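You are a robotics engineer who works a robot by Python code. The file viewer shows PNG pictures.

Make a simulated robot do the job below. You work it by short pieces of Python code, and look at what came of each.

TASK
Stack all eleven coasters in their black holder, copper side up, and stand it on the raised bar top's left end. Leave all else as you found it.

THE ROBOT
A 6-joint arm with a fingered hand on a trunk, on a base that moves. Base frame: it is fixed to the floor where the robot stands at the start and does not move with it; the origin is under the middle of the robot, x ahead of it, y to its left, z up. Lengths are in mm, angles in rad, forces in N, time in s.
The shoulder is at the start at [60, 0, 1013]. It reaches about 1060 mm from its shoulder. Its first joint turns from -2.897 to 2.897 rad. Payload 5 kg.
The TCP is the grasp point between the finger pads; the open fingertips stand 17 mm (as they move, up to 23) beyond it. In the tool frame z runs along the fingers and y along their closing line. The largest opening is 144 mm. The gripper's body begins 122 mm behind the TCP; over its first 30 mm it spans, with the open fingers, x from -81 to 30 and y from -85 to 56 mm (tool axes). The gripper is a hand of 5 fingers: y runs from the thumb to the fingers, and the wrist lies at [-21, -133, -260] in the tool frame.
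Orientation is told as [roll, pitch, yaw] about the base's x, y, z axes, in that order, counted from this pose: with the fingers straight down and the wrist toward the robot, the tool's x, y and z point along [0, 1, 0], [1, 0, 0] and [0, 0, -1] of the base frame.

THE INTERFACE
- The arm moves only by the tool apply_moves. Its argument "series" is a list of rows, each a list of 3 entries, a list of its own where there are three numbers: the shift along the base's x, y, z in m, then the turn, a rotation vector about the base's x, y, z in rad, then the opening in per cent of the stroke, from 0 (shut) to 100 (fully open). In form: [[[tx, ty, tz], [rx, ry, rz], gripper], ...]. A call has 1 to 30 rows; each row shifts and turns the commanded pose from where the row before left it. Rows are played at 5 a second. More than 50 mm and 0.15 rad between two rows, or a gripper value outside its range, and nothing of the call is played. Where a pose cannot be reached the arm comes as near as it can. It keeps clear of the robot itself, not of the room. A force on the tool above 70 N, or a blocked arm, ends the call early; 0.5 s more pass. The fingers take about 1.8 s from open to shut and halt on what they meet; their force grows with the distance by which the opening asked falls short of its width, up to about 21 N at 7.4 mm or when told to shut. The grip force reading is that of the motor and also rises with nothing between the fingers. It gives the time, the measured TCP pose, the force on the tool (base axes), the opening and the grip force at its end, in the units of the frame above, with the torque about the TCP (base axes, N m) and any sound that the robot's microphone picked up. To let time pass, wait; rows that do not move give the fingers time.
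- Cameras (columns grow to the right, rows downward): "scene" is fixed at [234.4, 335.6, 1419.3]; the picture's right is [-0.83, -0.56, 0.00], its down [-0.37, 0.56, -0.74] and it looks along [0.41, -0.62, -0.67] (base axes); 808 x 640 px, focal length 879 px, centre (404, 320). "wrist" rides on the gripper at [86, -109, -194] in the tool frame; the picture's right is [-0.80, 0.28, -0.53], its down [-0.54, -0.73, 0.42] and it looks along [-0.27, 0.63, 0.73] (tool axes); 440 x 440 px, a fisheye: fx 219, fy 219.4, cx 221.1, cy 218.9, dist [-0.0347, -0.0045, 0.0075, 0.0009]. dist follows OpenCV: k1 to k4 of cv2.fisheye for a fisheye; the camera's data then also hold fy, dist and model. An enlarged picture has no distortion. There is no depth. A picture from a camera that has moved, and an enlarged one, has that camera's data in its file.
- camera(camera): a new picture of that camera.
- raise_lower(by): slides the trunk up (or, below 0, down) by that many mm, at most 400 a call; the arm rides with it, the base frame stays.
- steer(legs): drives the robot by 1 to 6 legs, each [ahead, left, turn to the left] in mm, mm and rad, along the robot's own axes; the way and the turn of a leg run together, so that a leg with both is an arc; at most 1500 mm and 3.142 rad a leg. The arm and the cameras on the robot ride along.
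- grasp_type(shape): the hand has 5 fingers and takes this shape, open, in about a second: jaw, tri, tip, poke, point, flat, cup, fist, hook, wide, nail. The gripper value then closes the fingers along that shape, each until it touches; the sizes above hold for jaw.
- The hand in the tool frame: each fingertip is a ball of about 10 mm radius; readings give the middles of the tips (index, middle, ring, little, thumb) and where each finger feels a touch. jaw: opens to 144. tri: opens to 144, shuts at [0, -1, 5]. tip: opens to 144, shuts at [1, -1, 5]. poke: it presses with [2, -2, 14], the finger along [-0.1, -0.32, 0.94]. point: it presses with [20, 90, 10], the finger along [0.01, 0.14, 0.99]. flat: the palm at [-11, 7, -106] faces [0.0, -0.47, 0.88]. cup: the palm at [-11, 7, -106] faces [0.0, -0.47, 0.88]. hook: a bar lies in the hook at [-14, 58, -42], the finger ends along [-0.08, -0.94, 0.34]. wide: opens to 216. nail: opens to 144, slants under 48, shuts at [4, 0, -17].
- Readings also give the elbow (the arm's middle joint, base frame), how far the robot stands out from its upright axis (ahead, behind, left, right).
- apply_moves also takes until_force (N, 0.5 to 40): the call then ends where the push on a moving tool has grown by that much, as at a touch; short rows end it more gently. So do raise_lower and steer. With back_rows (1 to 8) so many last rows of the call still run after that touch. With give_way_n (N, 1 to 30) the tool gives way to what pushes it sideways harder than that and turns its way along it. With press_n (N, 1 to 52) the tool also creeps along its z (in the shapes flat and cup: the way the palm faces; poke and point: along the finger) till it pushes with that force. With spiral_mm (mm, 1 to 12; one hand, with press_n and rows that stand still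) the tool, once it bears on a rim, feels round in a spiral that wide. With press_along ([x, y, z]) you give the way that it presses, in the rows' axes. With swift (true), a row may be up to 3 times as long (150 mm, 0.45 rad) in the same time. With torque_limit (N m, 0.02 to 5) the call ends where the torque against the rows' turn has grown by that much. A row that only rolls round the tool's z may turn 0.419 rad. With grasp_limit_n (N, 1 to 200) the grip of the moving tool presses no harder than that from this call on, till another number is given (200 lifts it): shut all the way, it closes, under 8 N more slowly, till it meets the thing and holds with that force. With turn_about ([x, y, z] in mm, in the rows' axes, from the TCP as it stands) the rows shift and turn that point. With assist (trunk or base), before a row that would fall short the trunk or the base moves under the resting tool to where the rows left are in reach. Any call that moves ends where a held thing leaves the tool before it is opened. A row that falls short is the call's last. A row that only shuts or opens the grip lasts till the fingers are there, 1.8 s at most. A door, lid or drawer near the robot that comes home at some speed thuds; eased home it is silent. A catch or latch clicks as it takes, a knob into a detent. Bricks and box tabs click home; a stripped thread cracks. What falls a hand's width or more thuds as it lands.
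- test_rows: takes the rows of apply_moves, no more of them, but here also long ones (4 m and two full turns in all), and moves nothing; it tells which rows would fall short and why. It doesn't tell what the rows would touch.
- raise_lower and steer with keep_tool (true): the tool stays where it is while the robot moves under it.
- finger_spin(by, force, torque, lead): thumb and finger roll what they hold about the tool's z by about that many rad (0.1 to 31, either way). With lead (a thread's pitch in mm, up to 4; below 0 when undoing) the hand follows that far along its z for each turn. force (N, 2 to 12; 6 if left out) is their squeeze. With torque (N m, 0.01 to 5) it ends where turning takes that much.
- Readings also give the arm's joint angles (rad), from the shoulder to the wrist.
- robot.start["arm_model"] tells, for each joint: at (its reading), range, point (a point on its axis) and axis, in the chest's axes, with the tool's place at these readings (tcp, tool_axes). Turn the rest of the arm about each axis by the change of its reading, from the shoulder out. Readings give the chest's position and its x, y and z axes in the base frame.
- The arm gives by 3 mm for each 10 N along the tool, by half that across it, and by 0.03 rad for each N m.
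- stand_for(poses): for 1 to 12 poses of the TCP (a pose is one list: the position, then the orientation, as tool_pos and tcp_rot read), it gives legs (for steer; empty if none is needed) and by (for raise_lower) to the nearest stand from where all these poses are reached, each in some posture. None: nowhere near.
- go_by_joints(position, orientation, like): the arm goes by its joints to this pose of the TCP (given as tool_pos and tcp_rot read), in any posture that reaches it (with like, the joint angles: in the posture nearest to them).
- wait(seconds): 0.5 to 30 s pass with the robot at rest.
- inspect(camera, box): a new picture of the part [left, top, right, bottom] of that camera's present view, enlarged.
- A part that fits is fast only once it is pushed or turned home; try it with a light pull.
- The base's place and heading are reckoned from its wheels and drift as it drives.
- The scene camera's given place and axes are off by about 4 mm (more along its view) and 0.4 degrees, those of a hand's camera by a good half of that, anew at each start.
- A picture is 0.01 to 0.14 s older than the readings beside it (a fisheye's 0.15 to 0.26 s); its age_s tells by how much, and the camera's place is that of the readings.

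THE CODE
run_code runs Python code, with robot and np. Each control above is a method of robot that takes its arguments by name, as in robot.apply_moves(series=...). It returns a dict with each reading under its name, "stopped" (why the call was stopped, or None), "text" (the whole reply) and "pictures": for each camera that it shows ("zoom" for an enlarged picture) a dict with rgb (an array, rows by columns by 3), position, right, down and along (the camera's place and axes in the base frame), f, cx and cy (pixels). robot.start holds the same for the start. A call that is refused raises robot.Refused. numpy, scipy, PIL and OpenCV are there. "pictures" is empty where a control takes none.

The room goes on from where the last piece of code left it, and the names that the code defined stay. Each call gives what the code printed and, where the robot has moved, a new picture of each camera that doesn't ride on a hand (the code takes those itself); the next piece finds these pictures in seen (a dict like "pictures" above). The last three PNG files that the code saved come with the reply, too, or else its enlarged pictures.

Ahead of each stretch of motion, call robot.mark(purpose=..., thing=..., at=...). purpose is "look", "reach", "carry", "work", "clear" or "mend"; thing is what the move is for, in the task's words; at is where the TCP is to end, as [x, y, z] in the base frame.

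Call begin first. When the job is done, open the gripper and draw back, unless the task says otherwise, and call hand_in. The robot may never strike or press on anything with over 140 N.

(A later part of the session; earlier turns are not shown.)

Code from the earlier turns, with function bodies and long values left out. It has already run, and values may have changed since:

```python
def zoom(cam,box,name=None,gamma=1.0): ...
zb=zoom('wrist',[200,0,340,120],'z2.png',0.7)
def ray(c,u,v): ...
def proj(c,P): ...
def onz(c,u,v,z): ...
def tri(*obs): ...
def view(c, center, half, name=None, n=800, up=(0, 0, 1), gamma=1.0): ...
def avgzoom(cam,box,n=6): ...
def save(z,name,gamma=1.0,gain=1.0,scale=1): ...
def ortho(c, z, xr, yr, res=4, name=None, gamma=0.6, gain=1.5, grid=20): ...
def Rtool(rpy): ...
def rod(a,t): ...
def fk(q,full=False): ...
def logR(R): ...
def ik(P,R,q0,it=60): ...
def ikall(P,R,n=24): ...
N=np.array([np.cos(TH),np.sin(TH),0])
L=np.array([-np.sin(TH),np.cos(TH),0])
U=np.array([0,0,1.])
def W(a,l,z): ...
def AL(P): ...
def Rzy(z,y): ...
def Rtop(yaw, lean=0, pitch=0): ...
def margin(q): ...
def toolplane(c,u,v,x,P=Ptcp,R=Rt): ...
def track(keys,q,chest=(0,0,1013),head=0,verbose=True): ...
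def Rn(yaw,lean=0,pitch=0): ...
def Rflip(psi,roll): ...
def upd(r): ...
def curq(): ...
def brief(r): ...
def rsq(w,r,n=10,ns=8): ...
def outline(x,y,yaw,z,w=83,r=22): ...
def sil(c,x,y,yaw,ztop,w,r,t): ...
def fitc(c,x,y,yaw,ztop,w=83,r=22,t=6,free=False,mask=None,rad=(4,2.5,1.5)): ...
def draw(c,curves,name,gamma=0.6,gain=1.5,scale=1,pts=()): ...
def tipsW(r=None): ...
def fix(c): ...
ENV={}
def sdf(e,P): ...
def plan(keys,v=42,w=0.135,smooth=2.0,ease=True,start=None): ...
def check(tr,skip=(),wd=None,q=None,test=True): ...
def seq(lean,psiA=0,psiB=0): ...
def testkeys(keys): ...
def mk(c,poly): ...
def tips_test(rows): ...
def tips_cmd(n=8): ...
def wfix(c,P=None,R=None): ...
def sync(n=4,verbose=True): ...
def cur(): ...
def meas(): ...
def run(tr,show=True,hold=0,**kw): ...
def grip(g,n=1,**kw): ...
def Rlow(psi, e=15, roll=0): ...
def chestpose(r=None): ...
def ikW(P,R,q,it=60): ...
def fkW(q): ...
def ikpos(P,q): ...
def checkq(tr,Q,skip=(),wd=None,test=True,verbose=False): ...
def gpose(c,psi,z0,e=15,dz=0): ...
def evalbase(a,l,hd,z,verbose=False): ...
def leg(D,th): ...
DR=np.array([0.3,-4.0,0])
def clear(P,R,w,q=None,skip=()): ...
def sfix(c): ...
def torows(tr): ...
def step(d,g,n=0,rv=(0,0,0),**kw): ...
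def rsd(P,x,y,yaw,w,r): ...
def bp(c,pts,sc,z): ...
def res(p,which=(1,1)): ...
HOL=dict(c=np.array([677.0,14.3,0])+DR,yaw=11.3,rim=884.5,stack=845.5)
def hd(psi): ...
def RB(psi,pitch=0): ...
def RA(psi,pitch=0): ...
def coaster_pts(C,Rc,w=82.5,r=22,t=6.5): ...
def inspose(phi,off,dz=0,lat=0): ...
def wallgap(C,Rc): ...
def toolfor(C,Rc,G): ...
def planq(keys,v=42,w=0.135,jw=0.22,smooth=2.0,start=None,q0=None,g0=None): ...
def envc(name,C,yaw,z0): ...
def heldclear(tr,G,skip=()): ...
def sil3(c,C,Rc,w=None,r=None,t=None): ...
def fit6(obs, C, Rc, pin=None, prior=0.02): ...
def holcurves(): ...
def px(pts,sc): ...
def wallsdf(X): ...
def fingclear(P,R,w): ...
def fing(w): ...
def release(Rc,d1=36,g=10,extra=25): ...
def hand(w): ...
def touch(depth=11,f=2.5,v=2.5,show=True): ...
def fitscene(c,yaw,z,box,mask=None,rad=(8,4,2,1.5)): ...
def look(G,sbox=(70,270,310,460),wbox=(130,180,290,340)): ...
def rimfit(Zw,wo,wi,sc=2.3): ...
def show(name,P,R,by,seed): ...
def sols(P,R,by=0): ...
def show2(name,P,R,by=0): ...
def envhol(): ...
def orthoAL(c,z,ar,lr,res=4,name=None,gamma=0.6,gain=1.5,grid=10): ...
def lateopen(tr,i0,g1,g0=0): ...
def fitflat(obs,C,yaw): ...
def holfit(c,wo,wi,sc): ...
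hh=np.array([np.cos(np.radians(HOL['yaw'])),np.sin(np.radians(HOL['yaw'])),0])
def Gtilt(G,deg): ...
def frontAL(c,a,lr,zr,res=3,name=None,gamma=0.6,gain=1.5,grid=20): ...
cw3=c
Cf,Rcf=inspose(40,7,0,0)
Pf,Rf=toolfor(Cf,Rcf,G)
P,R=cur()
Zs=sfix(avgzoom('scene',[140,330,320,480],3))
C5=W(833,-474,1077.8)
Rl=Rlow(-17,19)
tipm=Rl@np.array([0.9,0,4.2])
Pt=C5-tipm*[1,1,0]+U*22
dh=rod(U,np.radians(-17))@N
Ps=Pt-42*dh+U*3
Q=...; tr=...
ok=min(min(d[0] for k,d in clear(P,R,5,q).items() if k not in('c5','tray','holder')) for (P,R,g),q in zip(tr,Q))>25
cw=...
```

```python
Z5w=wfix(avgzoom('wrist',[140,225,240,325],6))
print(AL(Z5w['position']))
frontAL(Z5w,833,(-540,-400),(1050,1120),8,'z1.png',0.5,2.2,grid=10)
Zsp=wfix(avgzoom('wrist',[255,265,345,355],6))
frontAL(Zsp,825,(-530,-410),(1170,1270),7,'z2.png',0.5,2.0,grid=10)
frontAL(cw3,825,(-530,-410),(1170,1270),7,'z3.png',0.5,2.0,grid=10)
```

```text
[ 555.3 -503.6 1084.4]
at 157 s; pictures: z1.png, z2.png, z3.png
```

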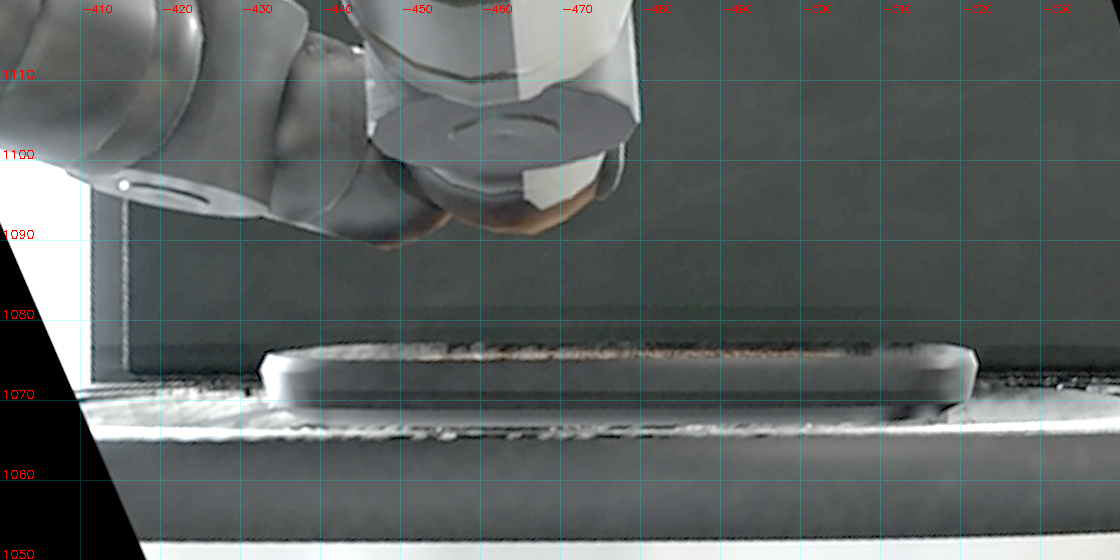

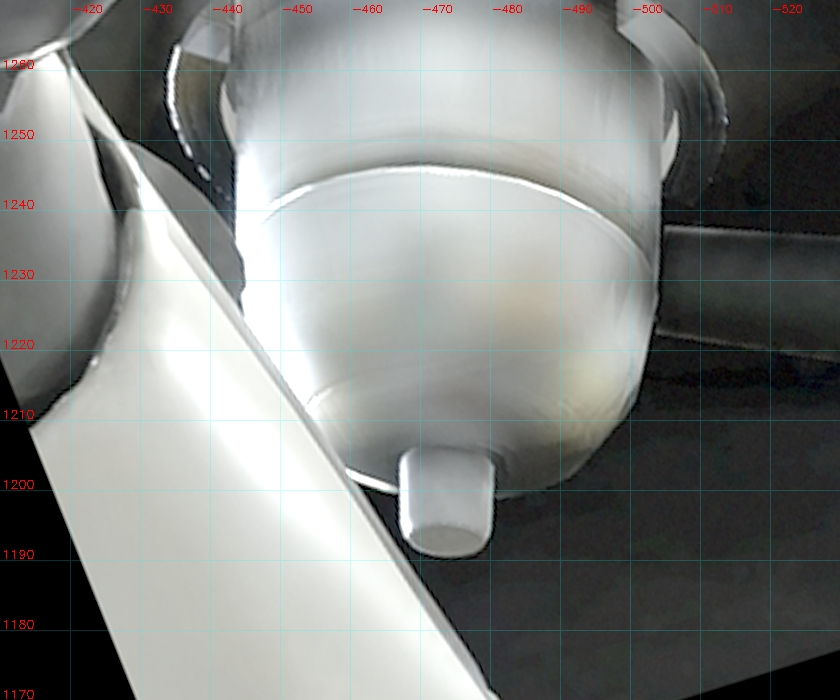

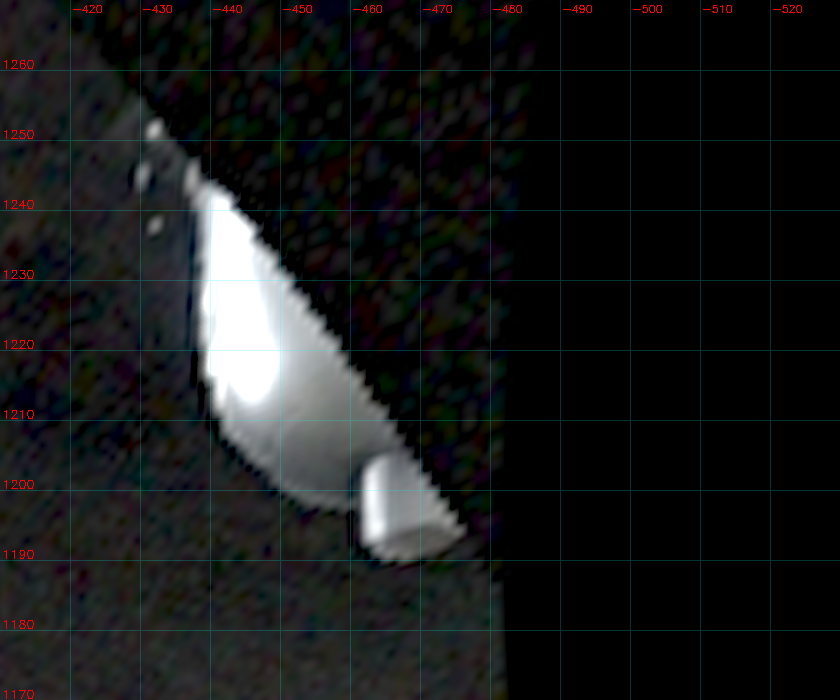

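```python
ENV['group']=('cyl',(833,-468),33,1205,1260);ENV['spout']=('cyl',(833,-468),9,1193,1260)
C5=W(831,-477,1076.5);tipi=Rl@np.array([2.8,6.3,6.3]);Pt=C5-tipi*[1,1,0]+U*21
tr=plan([(Pt,Rl,0,10)])
print({k:d for k,d in clear(Pt,Rl,3).items() if d[0]<40})
r=run(tr,show=False,until_force=5);print(r['stopped'],AL(r['tool_pos']))
if not r['stopped']:
    r=touch(13,2.5)
Z5w=wfix(avgzoom('wrist',[150,210,250,310],5))
frontAL(Z5w,831,(-540,-400),(1050,1120),8,'z1.png',0.5,2.2,grid=10)
Z5=sfix(avgzoom('scene',[40,0,200,110],4));save(Z5,'z2.png',0.6,1.6,1.2)
```

```text
{'tray': (13.2, 'ttip'), 'group': (23.1, 'lPIP'), 'spout': (34.6, 'lPIP'), 'pf': (22.1, 'palm'), 'c5': (6.9, 'ttip')}
None [ 824.6 -481.9 1096.6]
sync: cmd [ 930.  -214.3 1087.7] was off by [-0.3  0.3  3.2] reading [929.9, -214.4, 1088.5] tips [[3.0, 7.3, 5.9], [-0.2, -7.7, 4.2]]
touch: True cmd [ 930.  -214.3 1087.7] meas [929.9, -214.4, 1088.5] F [0.8, -0.4, 1.5] None [2.8, 6.3, 6.3] [0.4, -7.7, 3.9]
at 161 s; pictures: scene, z1.png, z2.png
```

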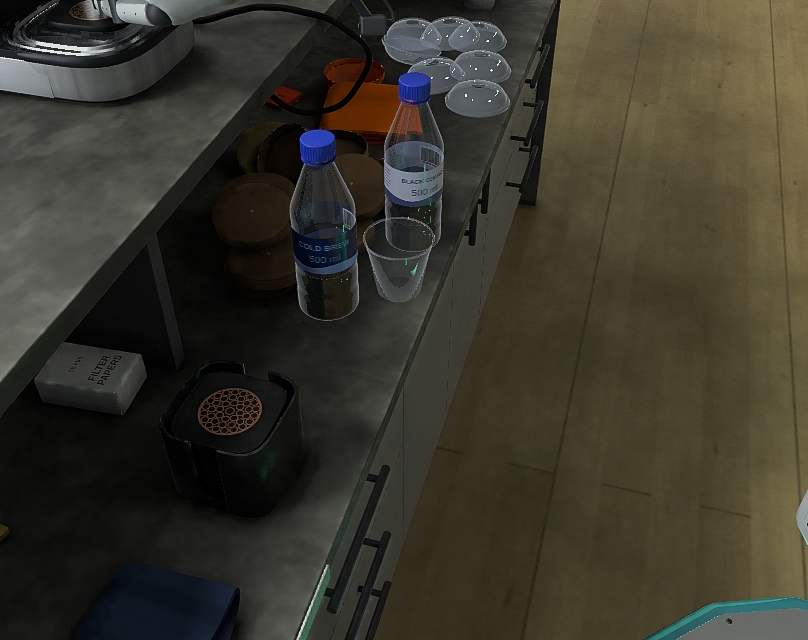

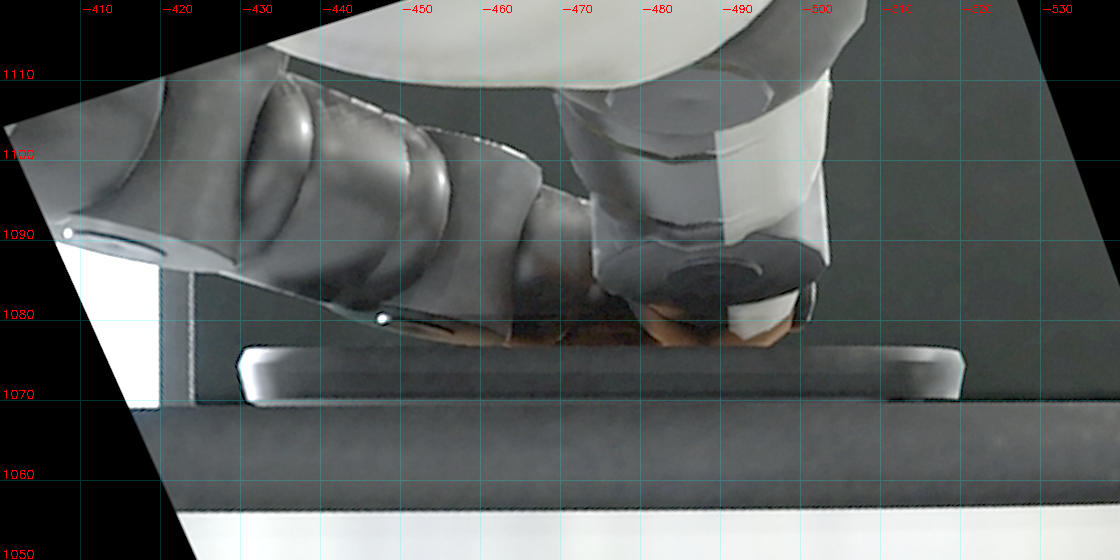

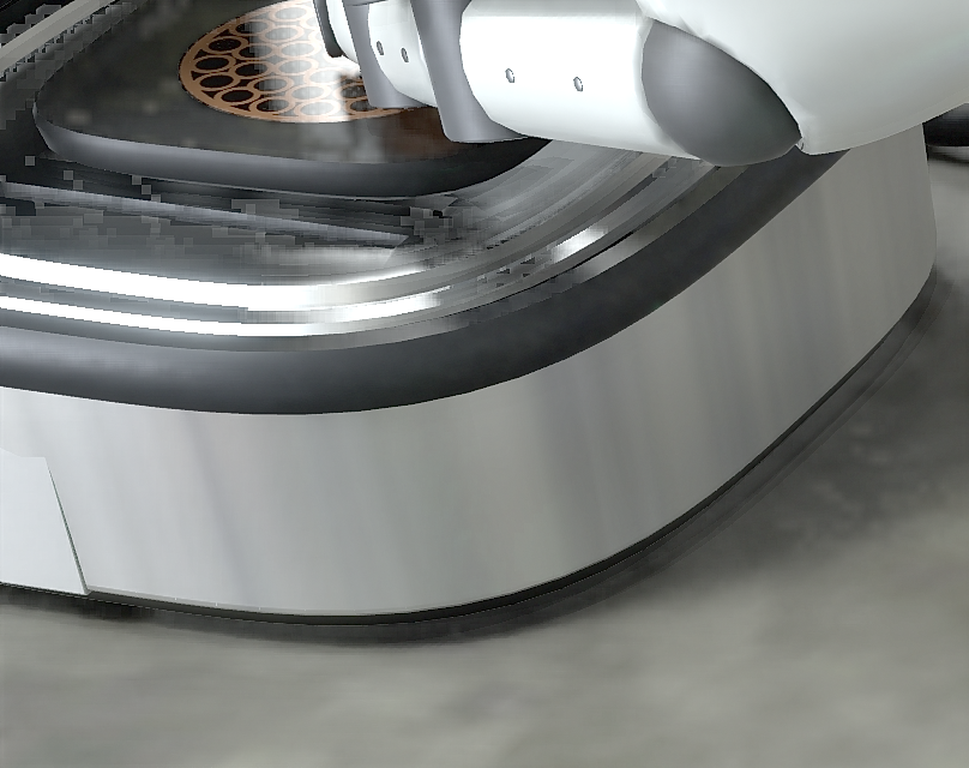

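```python
P,R=cur();D=-47*N+4*L
robot.mark(purpose='work',thing='coaster',at=(P+D).round(0).tolist())
tr=plan([(P+D,R,0,8)],smooth=2)
tr=[tr[0],tr[0]]+tr
r=run(tr,hold=2,press_n=3.5,press_along=[0,0,-1])
sync(2)
Z5=sfix(avgzoom('scene',[50,0,210,110],4));save(Z5,'z2.png',0.6,1.6,1.2)
orthoAL(Z5,1077,(715,845),(-525,-395),6,'z1.png',0.55,1.8)
Z5w=wfix(avgzoom('wrist',[150,210,250,310],5))
frontAL(Z5w,784,(-540,-400),(1050,1120),8,'z3.png',0.5,2.2,grid=10)
```

```text
stopped None
  clock 163.3
  tool_pos [883.9, -224.1, 1088.1]
  tcp_rot [-1.244, -0.003, 1.577]
  contact_force [2.5, 0.1, 3.6]
  ft_torque [0.02, -0.02, 0.01]
  width 0.0
  finger_force 13.8
  fingertips [[3.2, 7.5, 6.3], [-12.2, -2.8, -83.3], [-34.7, -6.5, -93.1], [-51.9, -8.0, -99.6], [0.4, -7.7, 3.9]]
  joint angles [0.857, 0.548, 0.0, 1.372, -1.347, -0.963, 0.218]
  chest position [-7.8, -283.9, 1013.1]
  mean force [1.5, 0.46, 3.3]
  joints allow a turn about the tool's z of [4.014, -1.396]
  AL [ 777.3 -476.8 1088.1]
  meas-cmd [0.  0.4 0.4] [ 0.003 -0.005  0.001]
sync: cmd [ 883.8 -224.1 1085.3] was off by [-0.1  0.4 -2.4] reading [883.9, -224.1, 1088.1] tips [[3.0, 8.1, 6.1], [0.0, -7.9, 3.9]]
at 163 s; pictures: scene, z2.png, z1.png, z3.png
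```

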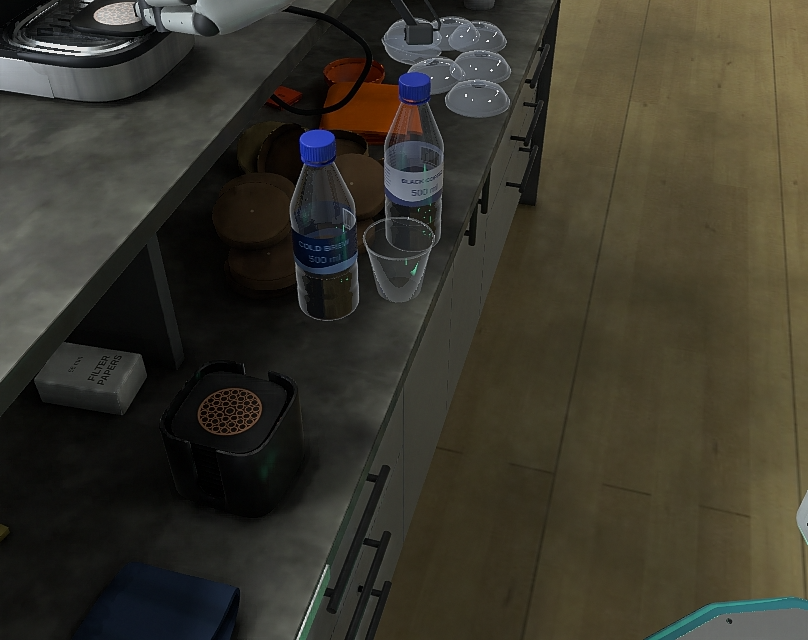

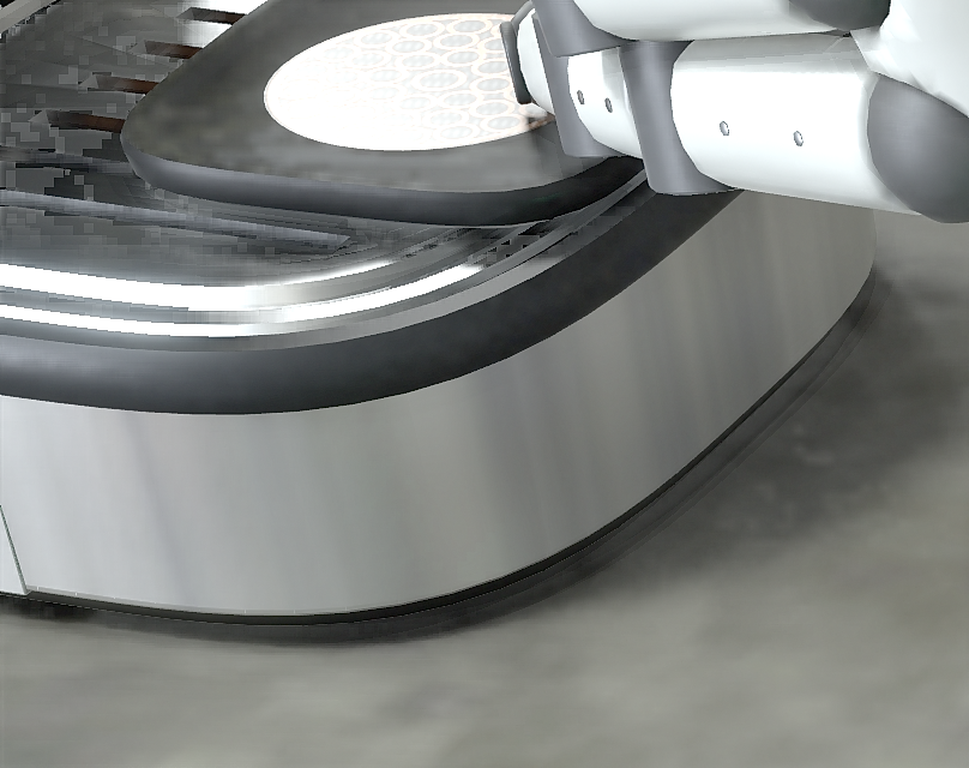

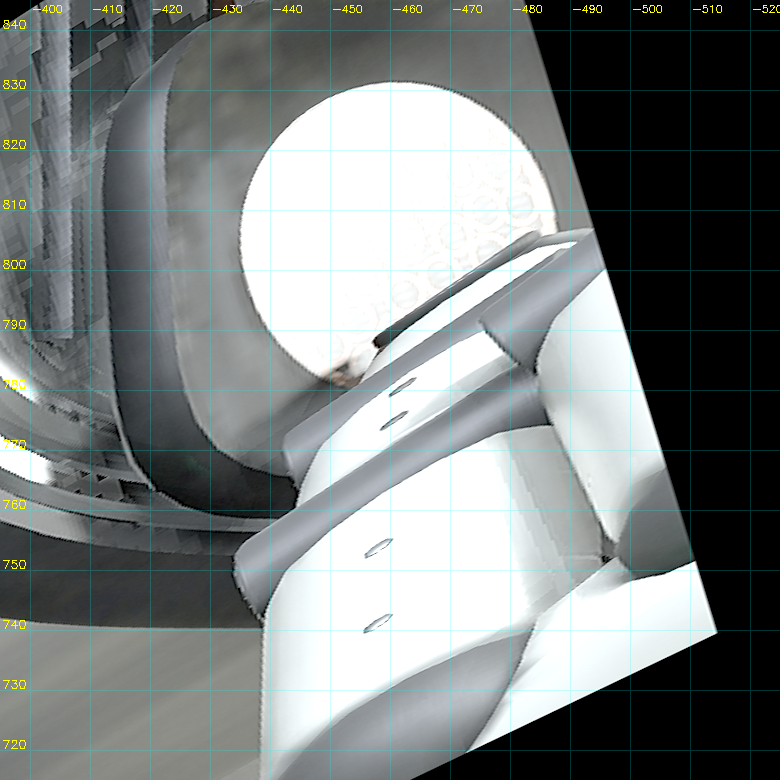

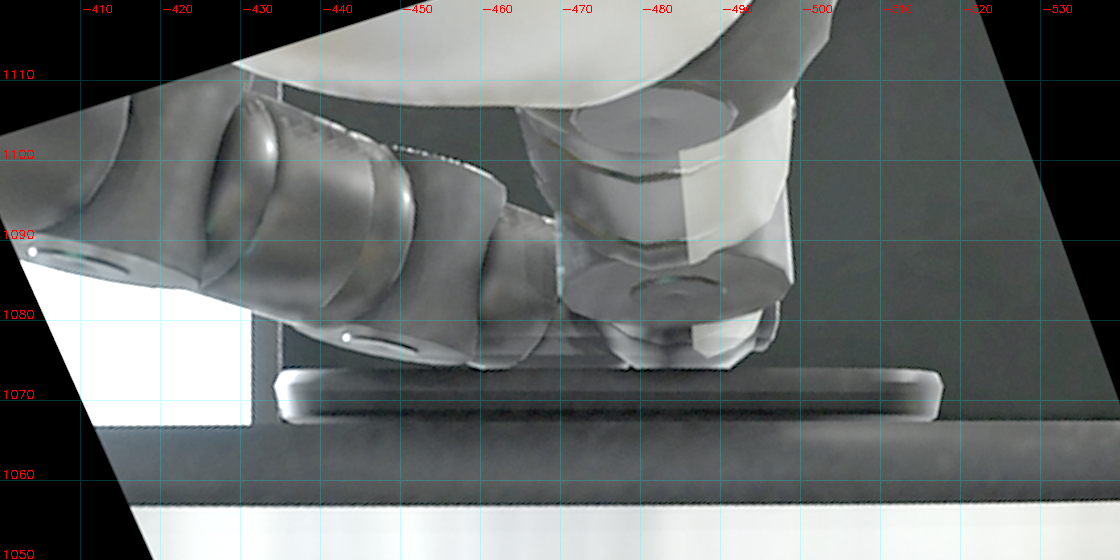

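```python
Za=sfix(avgzoom('scene',[105,10,185,70],8));save(Za,'z1.png',0.55,1.8,1.4)
print(proj(wfix(robot.camera(camera='wrist')['pictures']['wrist']),np.array([W(765,-440,1070),W(765,-510,1070)])))
Zb=wfix(avgzoom('wrist',[175,222,225,272],10));frontAL(Zb,765,(-480,-425),(1058,1088),20,'z2.png',0.45,2.5,grid=5)
Zc=wfix(avgzoom('wrist',[160,262,210,312],10));frontAL(Zc,765,(-530,-475),(1058,1088),20,'z3.png',0.45,2.5,grid=5)
print(AL(Zb['position']))
```

```text
[[218.093 226.204]
 [193.653 287.25 ]]
[ 543.1 -519.7 1066.9]
at 163 s; pictures: z1.png, z2.png, z3.png
```

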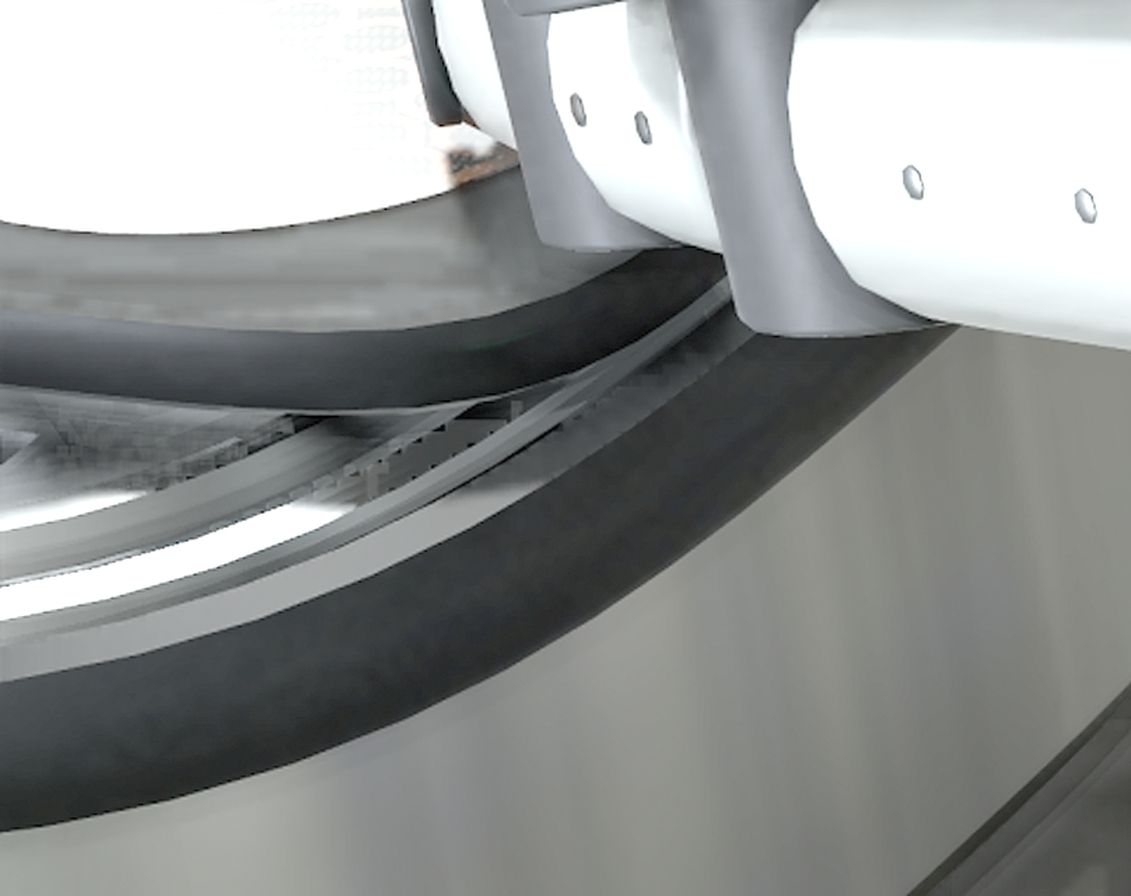

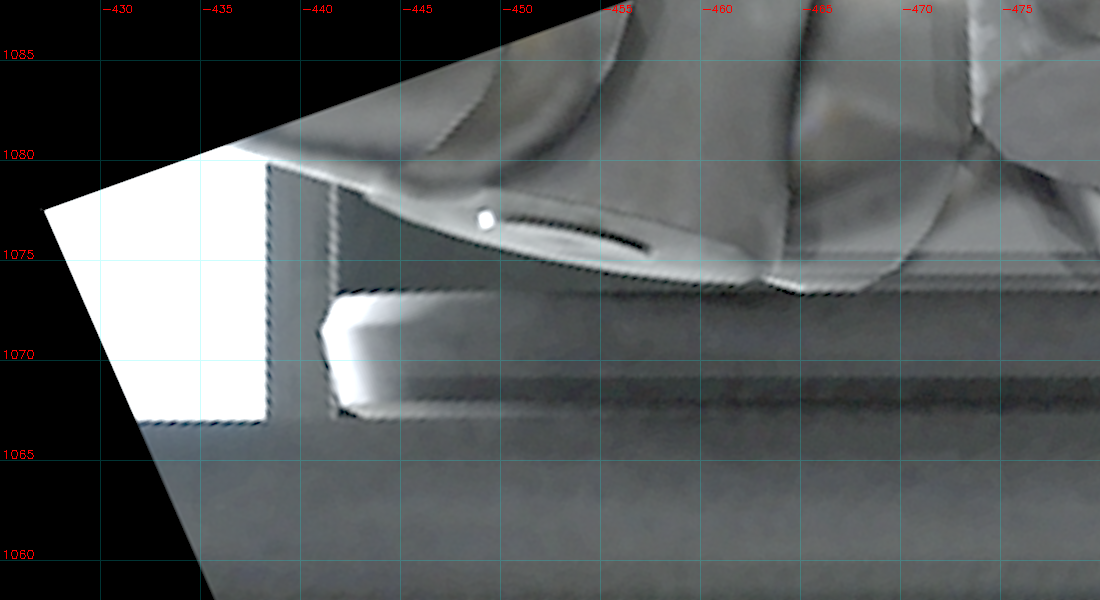

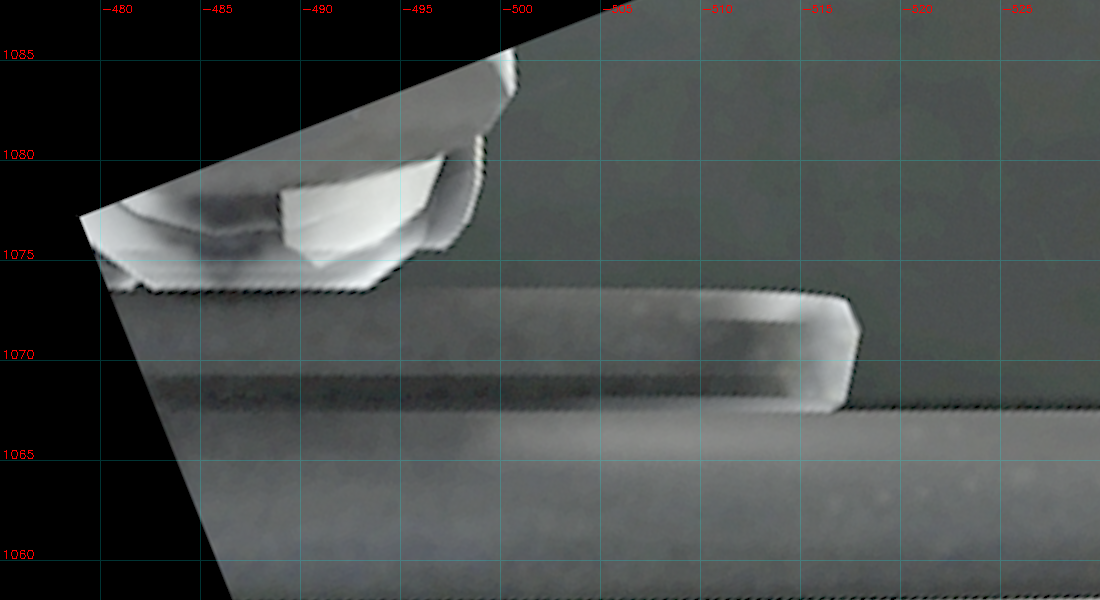

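```python
P,R=cur();Pn=P+54*N;Pn[2]=1093.5
print({k:d for k,d in clear(Pn,R,3).items() if d[0]<40})
robot.mark(purpose='mend',thing='coaster',at=(Pn-U*5).round(0).tolist())
r=run(plan([(P+U*9+2*N,R,0,9),(Pn+U*0.5,R,0,14),(Pn,R,0,3)]),show=False);print(r['stopped'],AL(r['tool_pos']))
r=touch(9,3)
Z5=sfix(avgzoom('scene',[50,0,210,110],4));save(Z5,'z2.png',0.6,1.6,1.2)
orthoAL(Z5,1077,(730,860),(-525,-395),6,'z1.png',0.55,1.8)
```

```text
{'tray': (9.2, 'ttip'), 'wand': (35.7, 'mPIP'), 'group': (25.4, 'lPIP'), 'spout': (33.6, 'lDIP'), 'pf': (22.6, 'palm'), 'c5': (2.9, 'ttip')}
None [ 832.3 -475.8 1094.1]
sync: cmd [ 935.5 -208.1 1087.4] was off by [ 0.2 -0.1  2.8] reading [936.4, -207.3, 1088.4] tips [[3.1, 7.1, 5.9], [1.1, -7.9, 4.0]]
touch: True cmd [ 935.5 -208.1 1087.4] meas [936.4, -207.3, 1088.4] F [0.0, 0.0, 2.4] None [3.1, 6.7, 6.9] [0.7, -7.5, 4.0]
at 167 s; pictures: scene, z2.png, z1.png
```

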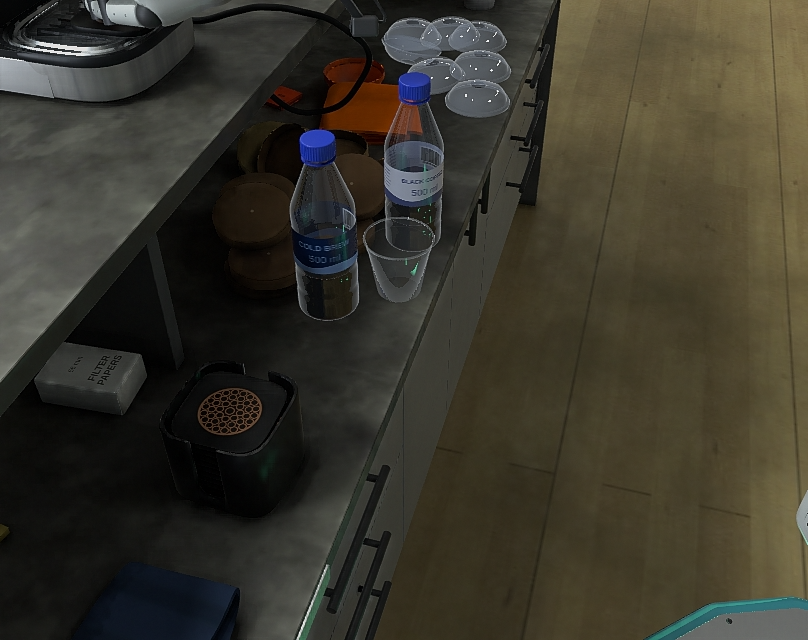

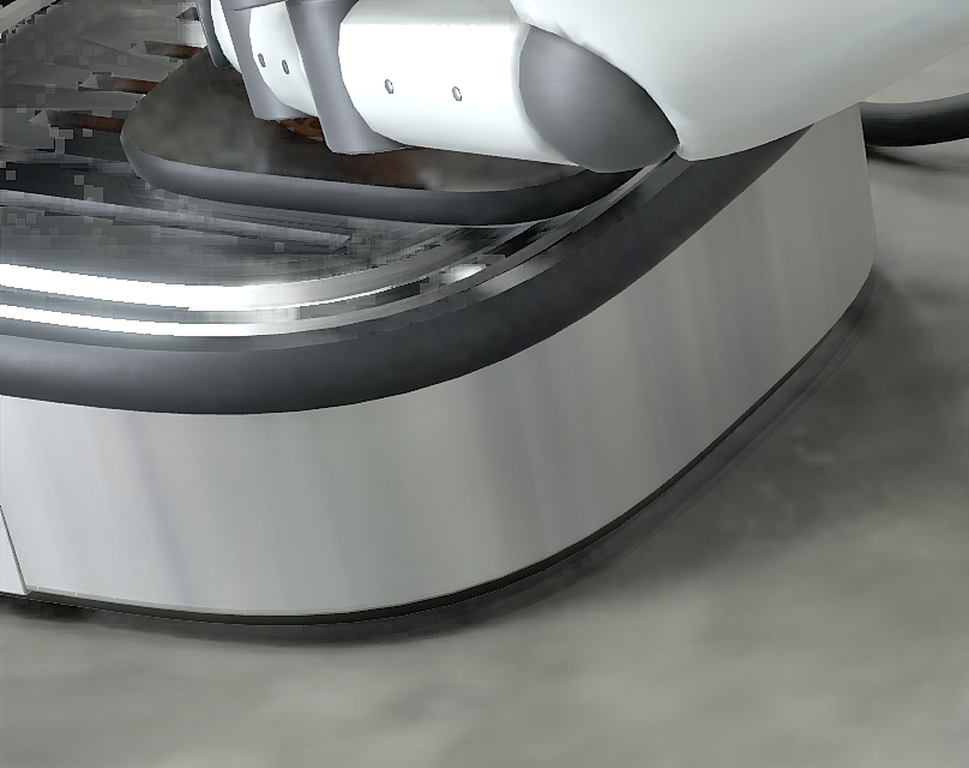

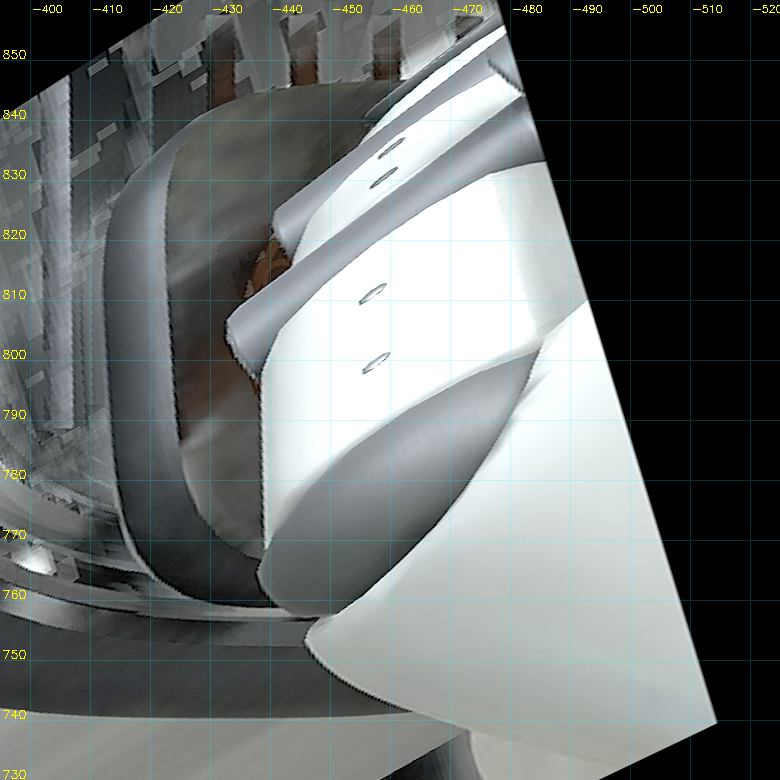

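```python
P,R=cur();D=-16*N
robot.mark(purpose='work',thing='coaster',at=(P-32*N).round(0).tolist())
tr=plan([(P+D,R,0,3)],smooth=2)
tr=[tr[0]]*3+tr
r=run(tr,hold=1,press_n=4.5,press_along=[0,0,-1])
sync(2)
Z5=sfix(avgzoom('scene',[50,0,210,110],4));save(Z5,'z2.png',0.6,1.6,1.2)
orthoAL(Z5,1077,(730,860),(-525,-395),6,'z1.png',0.55,1.8)
```

```text
stopped None
  clock 169.4
  tool_pos [920.4, -211.8, 1087.5]
  tcp_rot [-1.246, -0.006, 1.579]
  contact_force [1.5, 0.7, 4.9]
  ft_torque [0.04, -0.07, 0.03]
  width 0.0
  finger_force 14.3
  fingertips [[2.7, 8.1, 6.1], [-12.0, -2.8, -84.0], [-34.7, -6.5, -93.1], [-51.9, -8.0, -99.6], [0.7, -7.5, 4.0]]
  joint angles [0.829, 0.651, 0.0, 1.208, -1.4, -0.937, 0.291]
  chest position [-7.7, -283.8, 1013.1]
  joints allow a turn about the tool's z of [4.014, -1.571]
  AL [ 815.8 -475.9 1087.5]
  meas-cmd [0.2 1.1 0.2] [ 0.006 -0.007  0.003]
sync: cmd [ 919.9 -212.4 1086. ] was off by [-0.3  0.5 -1.3] reading [920.4, -211.8, 1087.5] tips [[3.2, 7.9, 6.0], [0.7, -8.1, 4.0]]
at 169 s; pictures: scene, z2.png, z1.png
```

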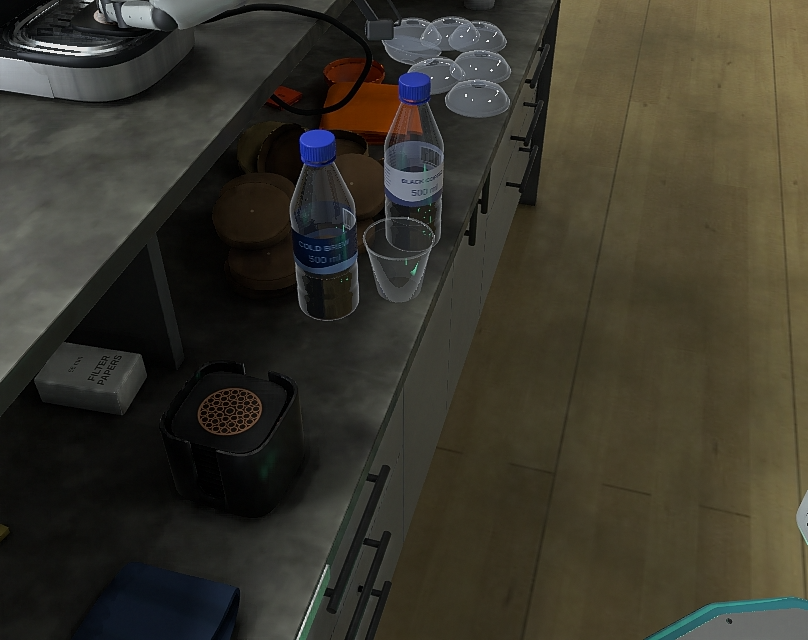

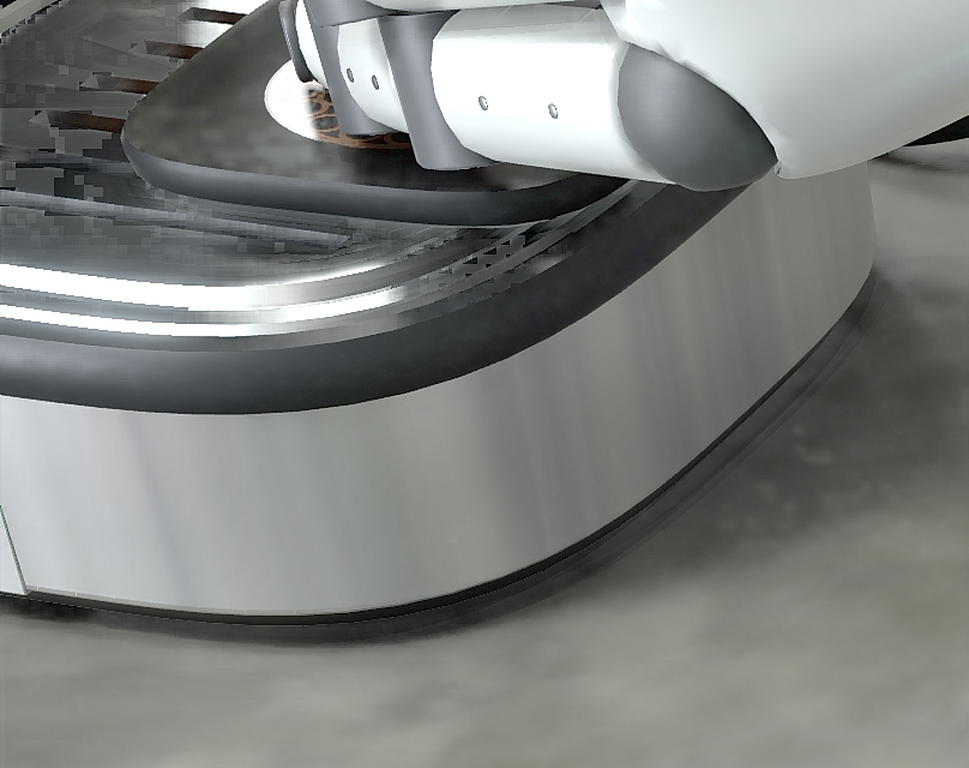

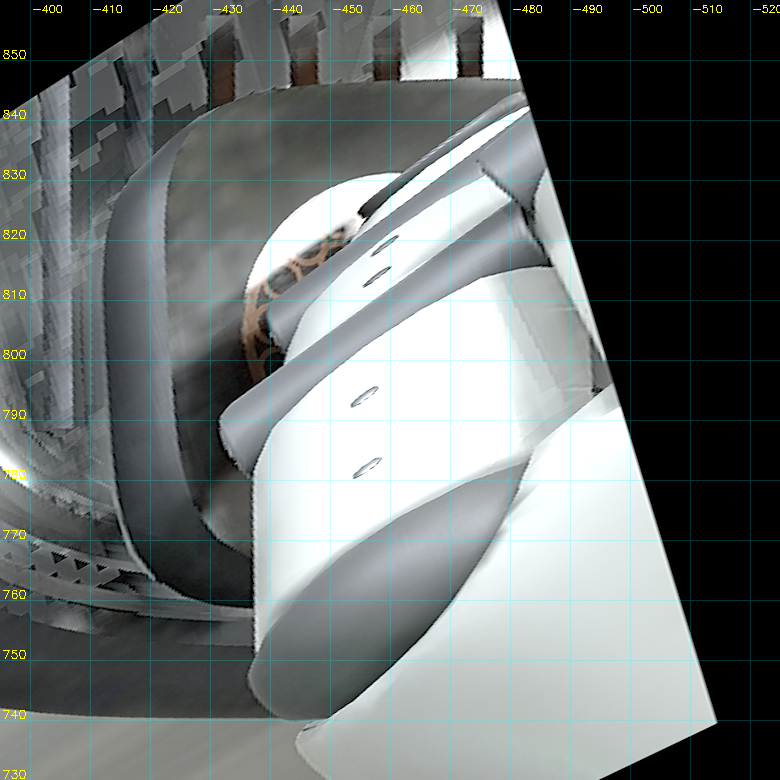

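```python
# portafilter handle end from two pictures
u_=(np.array([610,980])+.5)/2.4-.5
d1=np.ravel(ray(cw,*u_));p1=cw['position']
X2=W(835,-620,1230)+DR;p2=zb['position']+DR;d2=X2-p2
A=np.stack([d1/np.linalg.norm(d1),-d2/np.linalg.norm(d2)],1);t=np.linalg.lstsq(A,p2-p1,rcond=None)[0];print('handle end',AL(p1+A[:,0]*t[0]),AL(p2-A[:,1]*t[1]))
ENV['pf']=('box',(770,-630,1215),(845,-495,1245))
for e in (19,23,27,31):
    for psi in (-17,-10):
        R_=Rlow(psi,e);P_=W(850,-475,1086);S=[q for q in sols(P_,R_) if q[4]<0]
        if not S: print(psi,e,'no');continue
        a=clear(P_+U*8,R_,3,S[0])
        print(psi,e,S[0].round(2),{k:d for k,d in sorted(a.items(),key=lambda a:a[1][0]) if d[0]<35 and k not in ('c5','tray')})
```

```text
Traceback (most recent call last):
  File "code127", line 6, in <module>
    A=np.stack([d1/np.linalg.norm(d1),-d2/np.linalg.norm(d2)],1);t=np.linalg.lstsq(A,p2-p1,rcond=None)[0];print('handle end',AL(p1+A[:,0]*t[0]),AL(p2-A[:,1]*t[1]))
ValueError: all input arrays must have the same shape
at 169 s; pictures: none, as the robot has not moved
```

```python
p1=cw['position'];d1=np.ravel(onz(cw,u_[0],u_[1],1228))-p1
X2=W(835,-620,1230)+DR;p2=zb['position']+DR;d2=X2-p2
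A=np.stack([d1/np.linalg.norm(d1),-d2/np.linalg.norm(d2)],1);t=np.linalg.lstsq(A,p2-p1,rcond=None)[0];print('handle end',AL(p1+A[:,0]*t[0]),AL(p2-A[:,1]*t[1]))
ENV['pf']=('box',(770,-630,1215),(845,-495,1245))
for e in (19,23,27,31):
    for psi in (-17,-10):
        R_=Rlow(psi,e);P_=W(850,-475,1086);S=[q for q in sols(P_,R_) if q[4]<0]
        if not S: print(psi,e,'no');continue
        a=clear(P_+U*8,R_,3,S[0])
        print(psi,e,S[0].round(2),{k:d for k,d in sorted(a.items(),key=lambda a:a[1][0]) if d[0]<35 and k not in ('c5','tray')})
```

```text
handle end [ 839.8 -637.9 1231.3] [ 844.2 -628.8 1231.1]
-17 19 [ 0.8   0.76  1.03 -1.48 -0.92  0.4 ] {'spout': (21.3, 'lDIP'), 'group': (21.7, 'lPIP'), 'wand': (26.1, 'mPIP'), 'mach': (31.3, 'itip')}
-10 19 [ 0.84  0.85  0.88 -1.48 -1.11  0.5 ] {'spout': (21.0, 'lDIP'), 'group': (21.4, 'lPIP'), 'wand': (31.8, 'mPIP'), 'mach': (32.3, 'itip'), 'pf': (33.2, 'palm')}
-17 23 [ 0.8   0.79  0.95 -1.6  -0.94  0.58] {'spout': (16.1, 'lDIP'), 'group': (18.3, 'lPIP'), 'wand': (26.2, 'mPIP'), 'mhead': (28.3, 'palm'), 'pf': (29.8, 'palm'), 'mach': (31.4, 'itip')}
-10 23 [ 0.84  0.89  0.78 -1.58 -1.15  0.67] {'spout': (15.8, 'lDIP'), 'group': (18.2, 'lPIP'), 'pf': (23.6, 'palm'), 'mhead': (28.5, 'palm'), 'wand': (31.4, 'mPIP'), 'mach': (32.5, 'itip')}
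-17 27 [ 0.8   0.82  0.85 -1.71 -1.    0.76] {'spout': (11.6, 'lDIP'), 'group': (15.7, 'lPIP'), 'pf': (21.0, 'palm'), 'mhead': (21.7, 'palm'), 'wand': (26.4, 'mPIP'), 'mach': (31.6, 'itip')}
-10 27 [ 0.83  0.94  0.64 -1.67 -1.21  0.85] {'spout': (11.3, 'lDIP'), 'pf': (14.4, 'palm'), 'group': (15.7, 'lPIP'), 'mhead': (21.7, 'palm'), 'wand': (31.1, 'mPIP'), 'mach': (32.7, 'itip')}
-17 31 [ 0.8   0.88  0.72 -1.81 -1.07  0.95] {'spout': (8.1, 'lDIP'), 'group': (10.7, 'palm'), 'mhead': (12.2, 'palm'), 'pf': (12.7, 'palm'), 'wand': (25.1, 'knuck'), 'mach': (31.9, 'itip')}
-10 31 [ 0.83  1.04  0.43 -1.74 -1.31  1.07] {'pf': (5.8, 'palm'), 'spout': (8.0, 'lDIP'), 'group': (10.3, 'palm'), 'mhead': (11.6, 'palm'), 'wand': (30.9, 'mPIP'), 'mach': (33.0, 'itip')}
at 169 s; pictures: none, as the robot has not moved
```

```python
P,R=cur();Rl=Rlow(-17,23);Pn=W(850,-475,1094)
robot.mark(purpose='mend',thing='coaster',at=(Pn-U*9).round(0).tolist())
r=run(plan([(P+U*8.5+2*N,R,0,9),(Pn+U*0.5,Rl,0,9),(Pn,Rl,0,3)]),show=False,until_force=9);print(r['stopped'],AL(r['tool_pos']))
if not r['stopped']: r=touch(14,3)
Z5=sfix(avgzoom('scene',[30,0,190,110],4));save(Z5,'z2.png',0.6,1.6,1.2)
Z5w=wfix(avgzoom('wrist',[150,210,250,310],5));print(AL(Z5w['position']))
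frontAL(Z5w,846,(-540,-400),(1050,1120),8,'z3.png',0.5,2.2,grid=10)
```

```text
None [ 849.6 -474.2 1093.6]
sync: cmd [ 952.9 -200.6 1088.2] was off by [0.1 0.1 8.2] reading [953.2, -199.5, 1087.3] tips [[4.1, 7.1, 6.3], [0.9, -7.9, 3.7]]
touch: True cmd [ 952.9 -200.6 1088.2] meas [953.2, -199.5, 1087.3] F [0.9, 0.2, 2.3] None [4.0, 7.5, 6.0] [0.7, -7.5, 4.0]
[ 615.4 -517.7 1084.6]
at 173 s; pictures: scene, z2.png, z3.png
```

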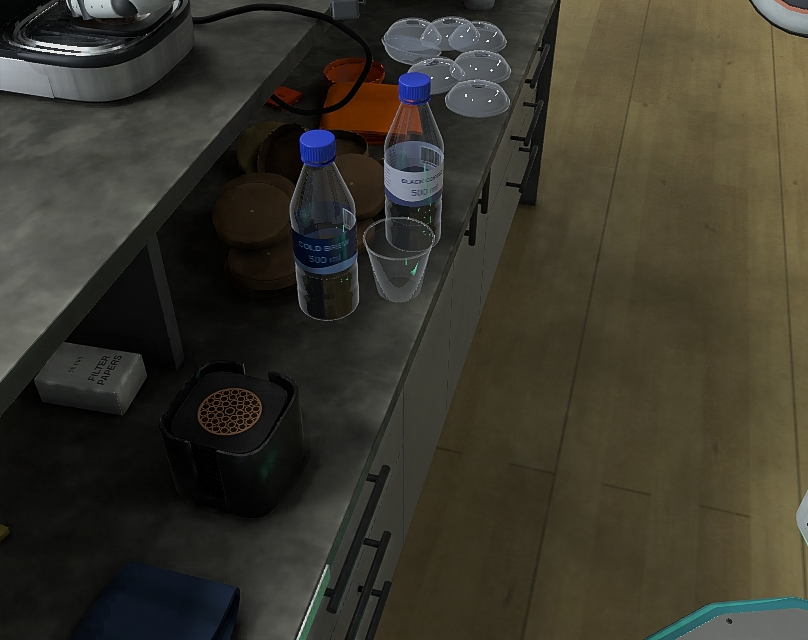

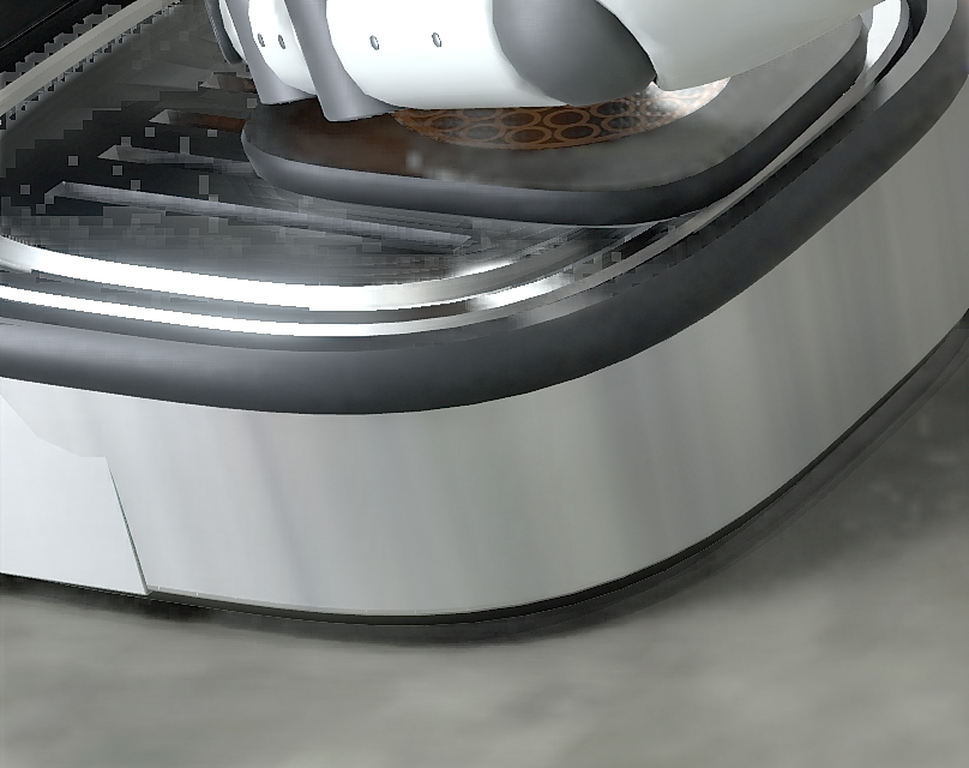

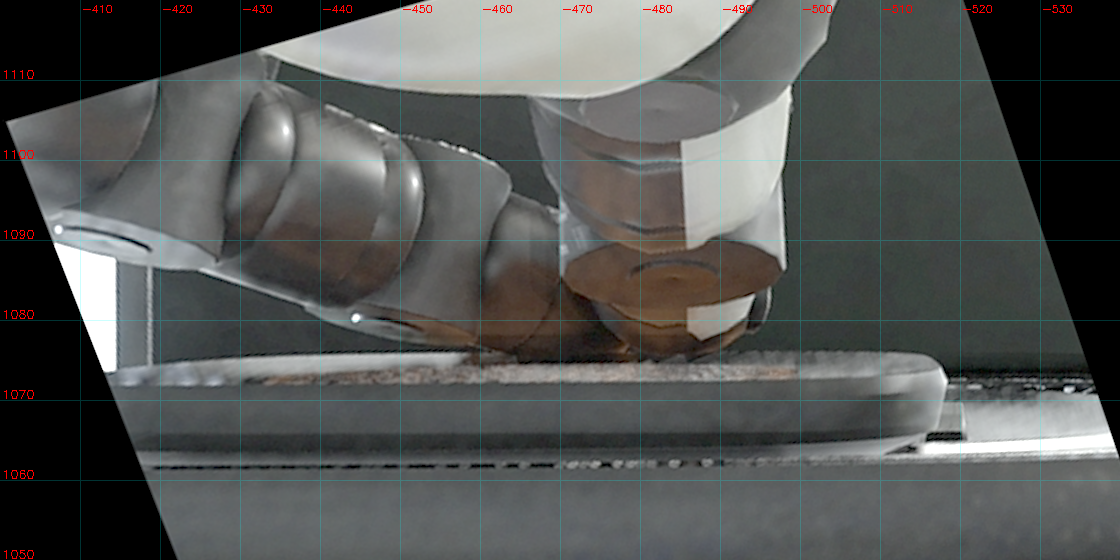

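```python
P,R=cur();D=-15*N+4*L
robot.mark(purpose='work',thing='coaster',at=(P-32*N+4*L).round(0).tolist())
tr=plan([(P+D,R,0,2.5)],smooth=2)
tr=[tr[0]]*3+tr
r=run(tr,hold=2,press_n=5,press_along=[0,0,-1])
sync(2)
Z5=sfix(avgzoom('scene',[50,0,210,110],4));save(Z5,'z2.png',0.6,1.6,1.2)
orthoAL(Z5,1077,(730,860),(-525,-395),6,'z1.png',0.55,1.8)
```

```text
stopped None
  clock 176.1
  tool_pos [938.5, -201.4, 1087.9]
  tcp_rot [-1.175, -0.003, 1.577]
  contact_force [1.0, 0.3, 5.9]
  ft_torque [0.03, -0.05, 0.01]
  width 0.0
  finger_force 14.1
  fingertips [[2.8, 8.5, 6.9], [-12.0, -2.8, -84.0], [-34.7, -6.5, -93.1], [-51.9, -8.0, -99.6], [0.7, -7.5, 4.0]]
  joint angles [0.806, 0.726, 0.0, 1.044, -1.564, -0.939, 0.518]
  chest position [-7.7, -283.8, 1013.1]
  mean force [2.27, 0.38, 5.54]
  joints allow a turn about the tool's z of [3.84, -1.047]
  AL [ 836.2 -471.4 1087.9]
  meas-cmd [ 1.1 -0.1 -0.3] [ 0.003 -0.006  0.001]
sync: cmd [ 937.6 -201.5 1086.2] was off by [ 0.2 -0.2 -2. ] reading [938.5, -201.4, 1087.9] tips [[3.0, 8.0, 6.2], [0.7, -8.0, 4.0]]
at 176 s; pictures: scene, z2.png, z1.png
```

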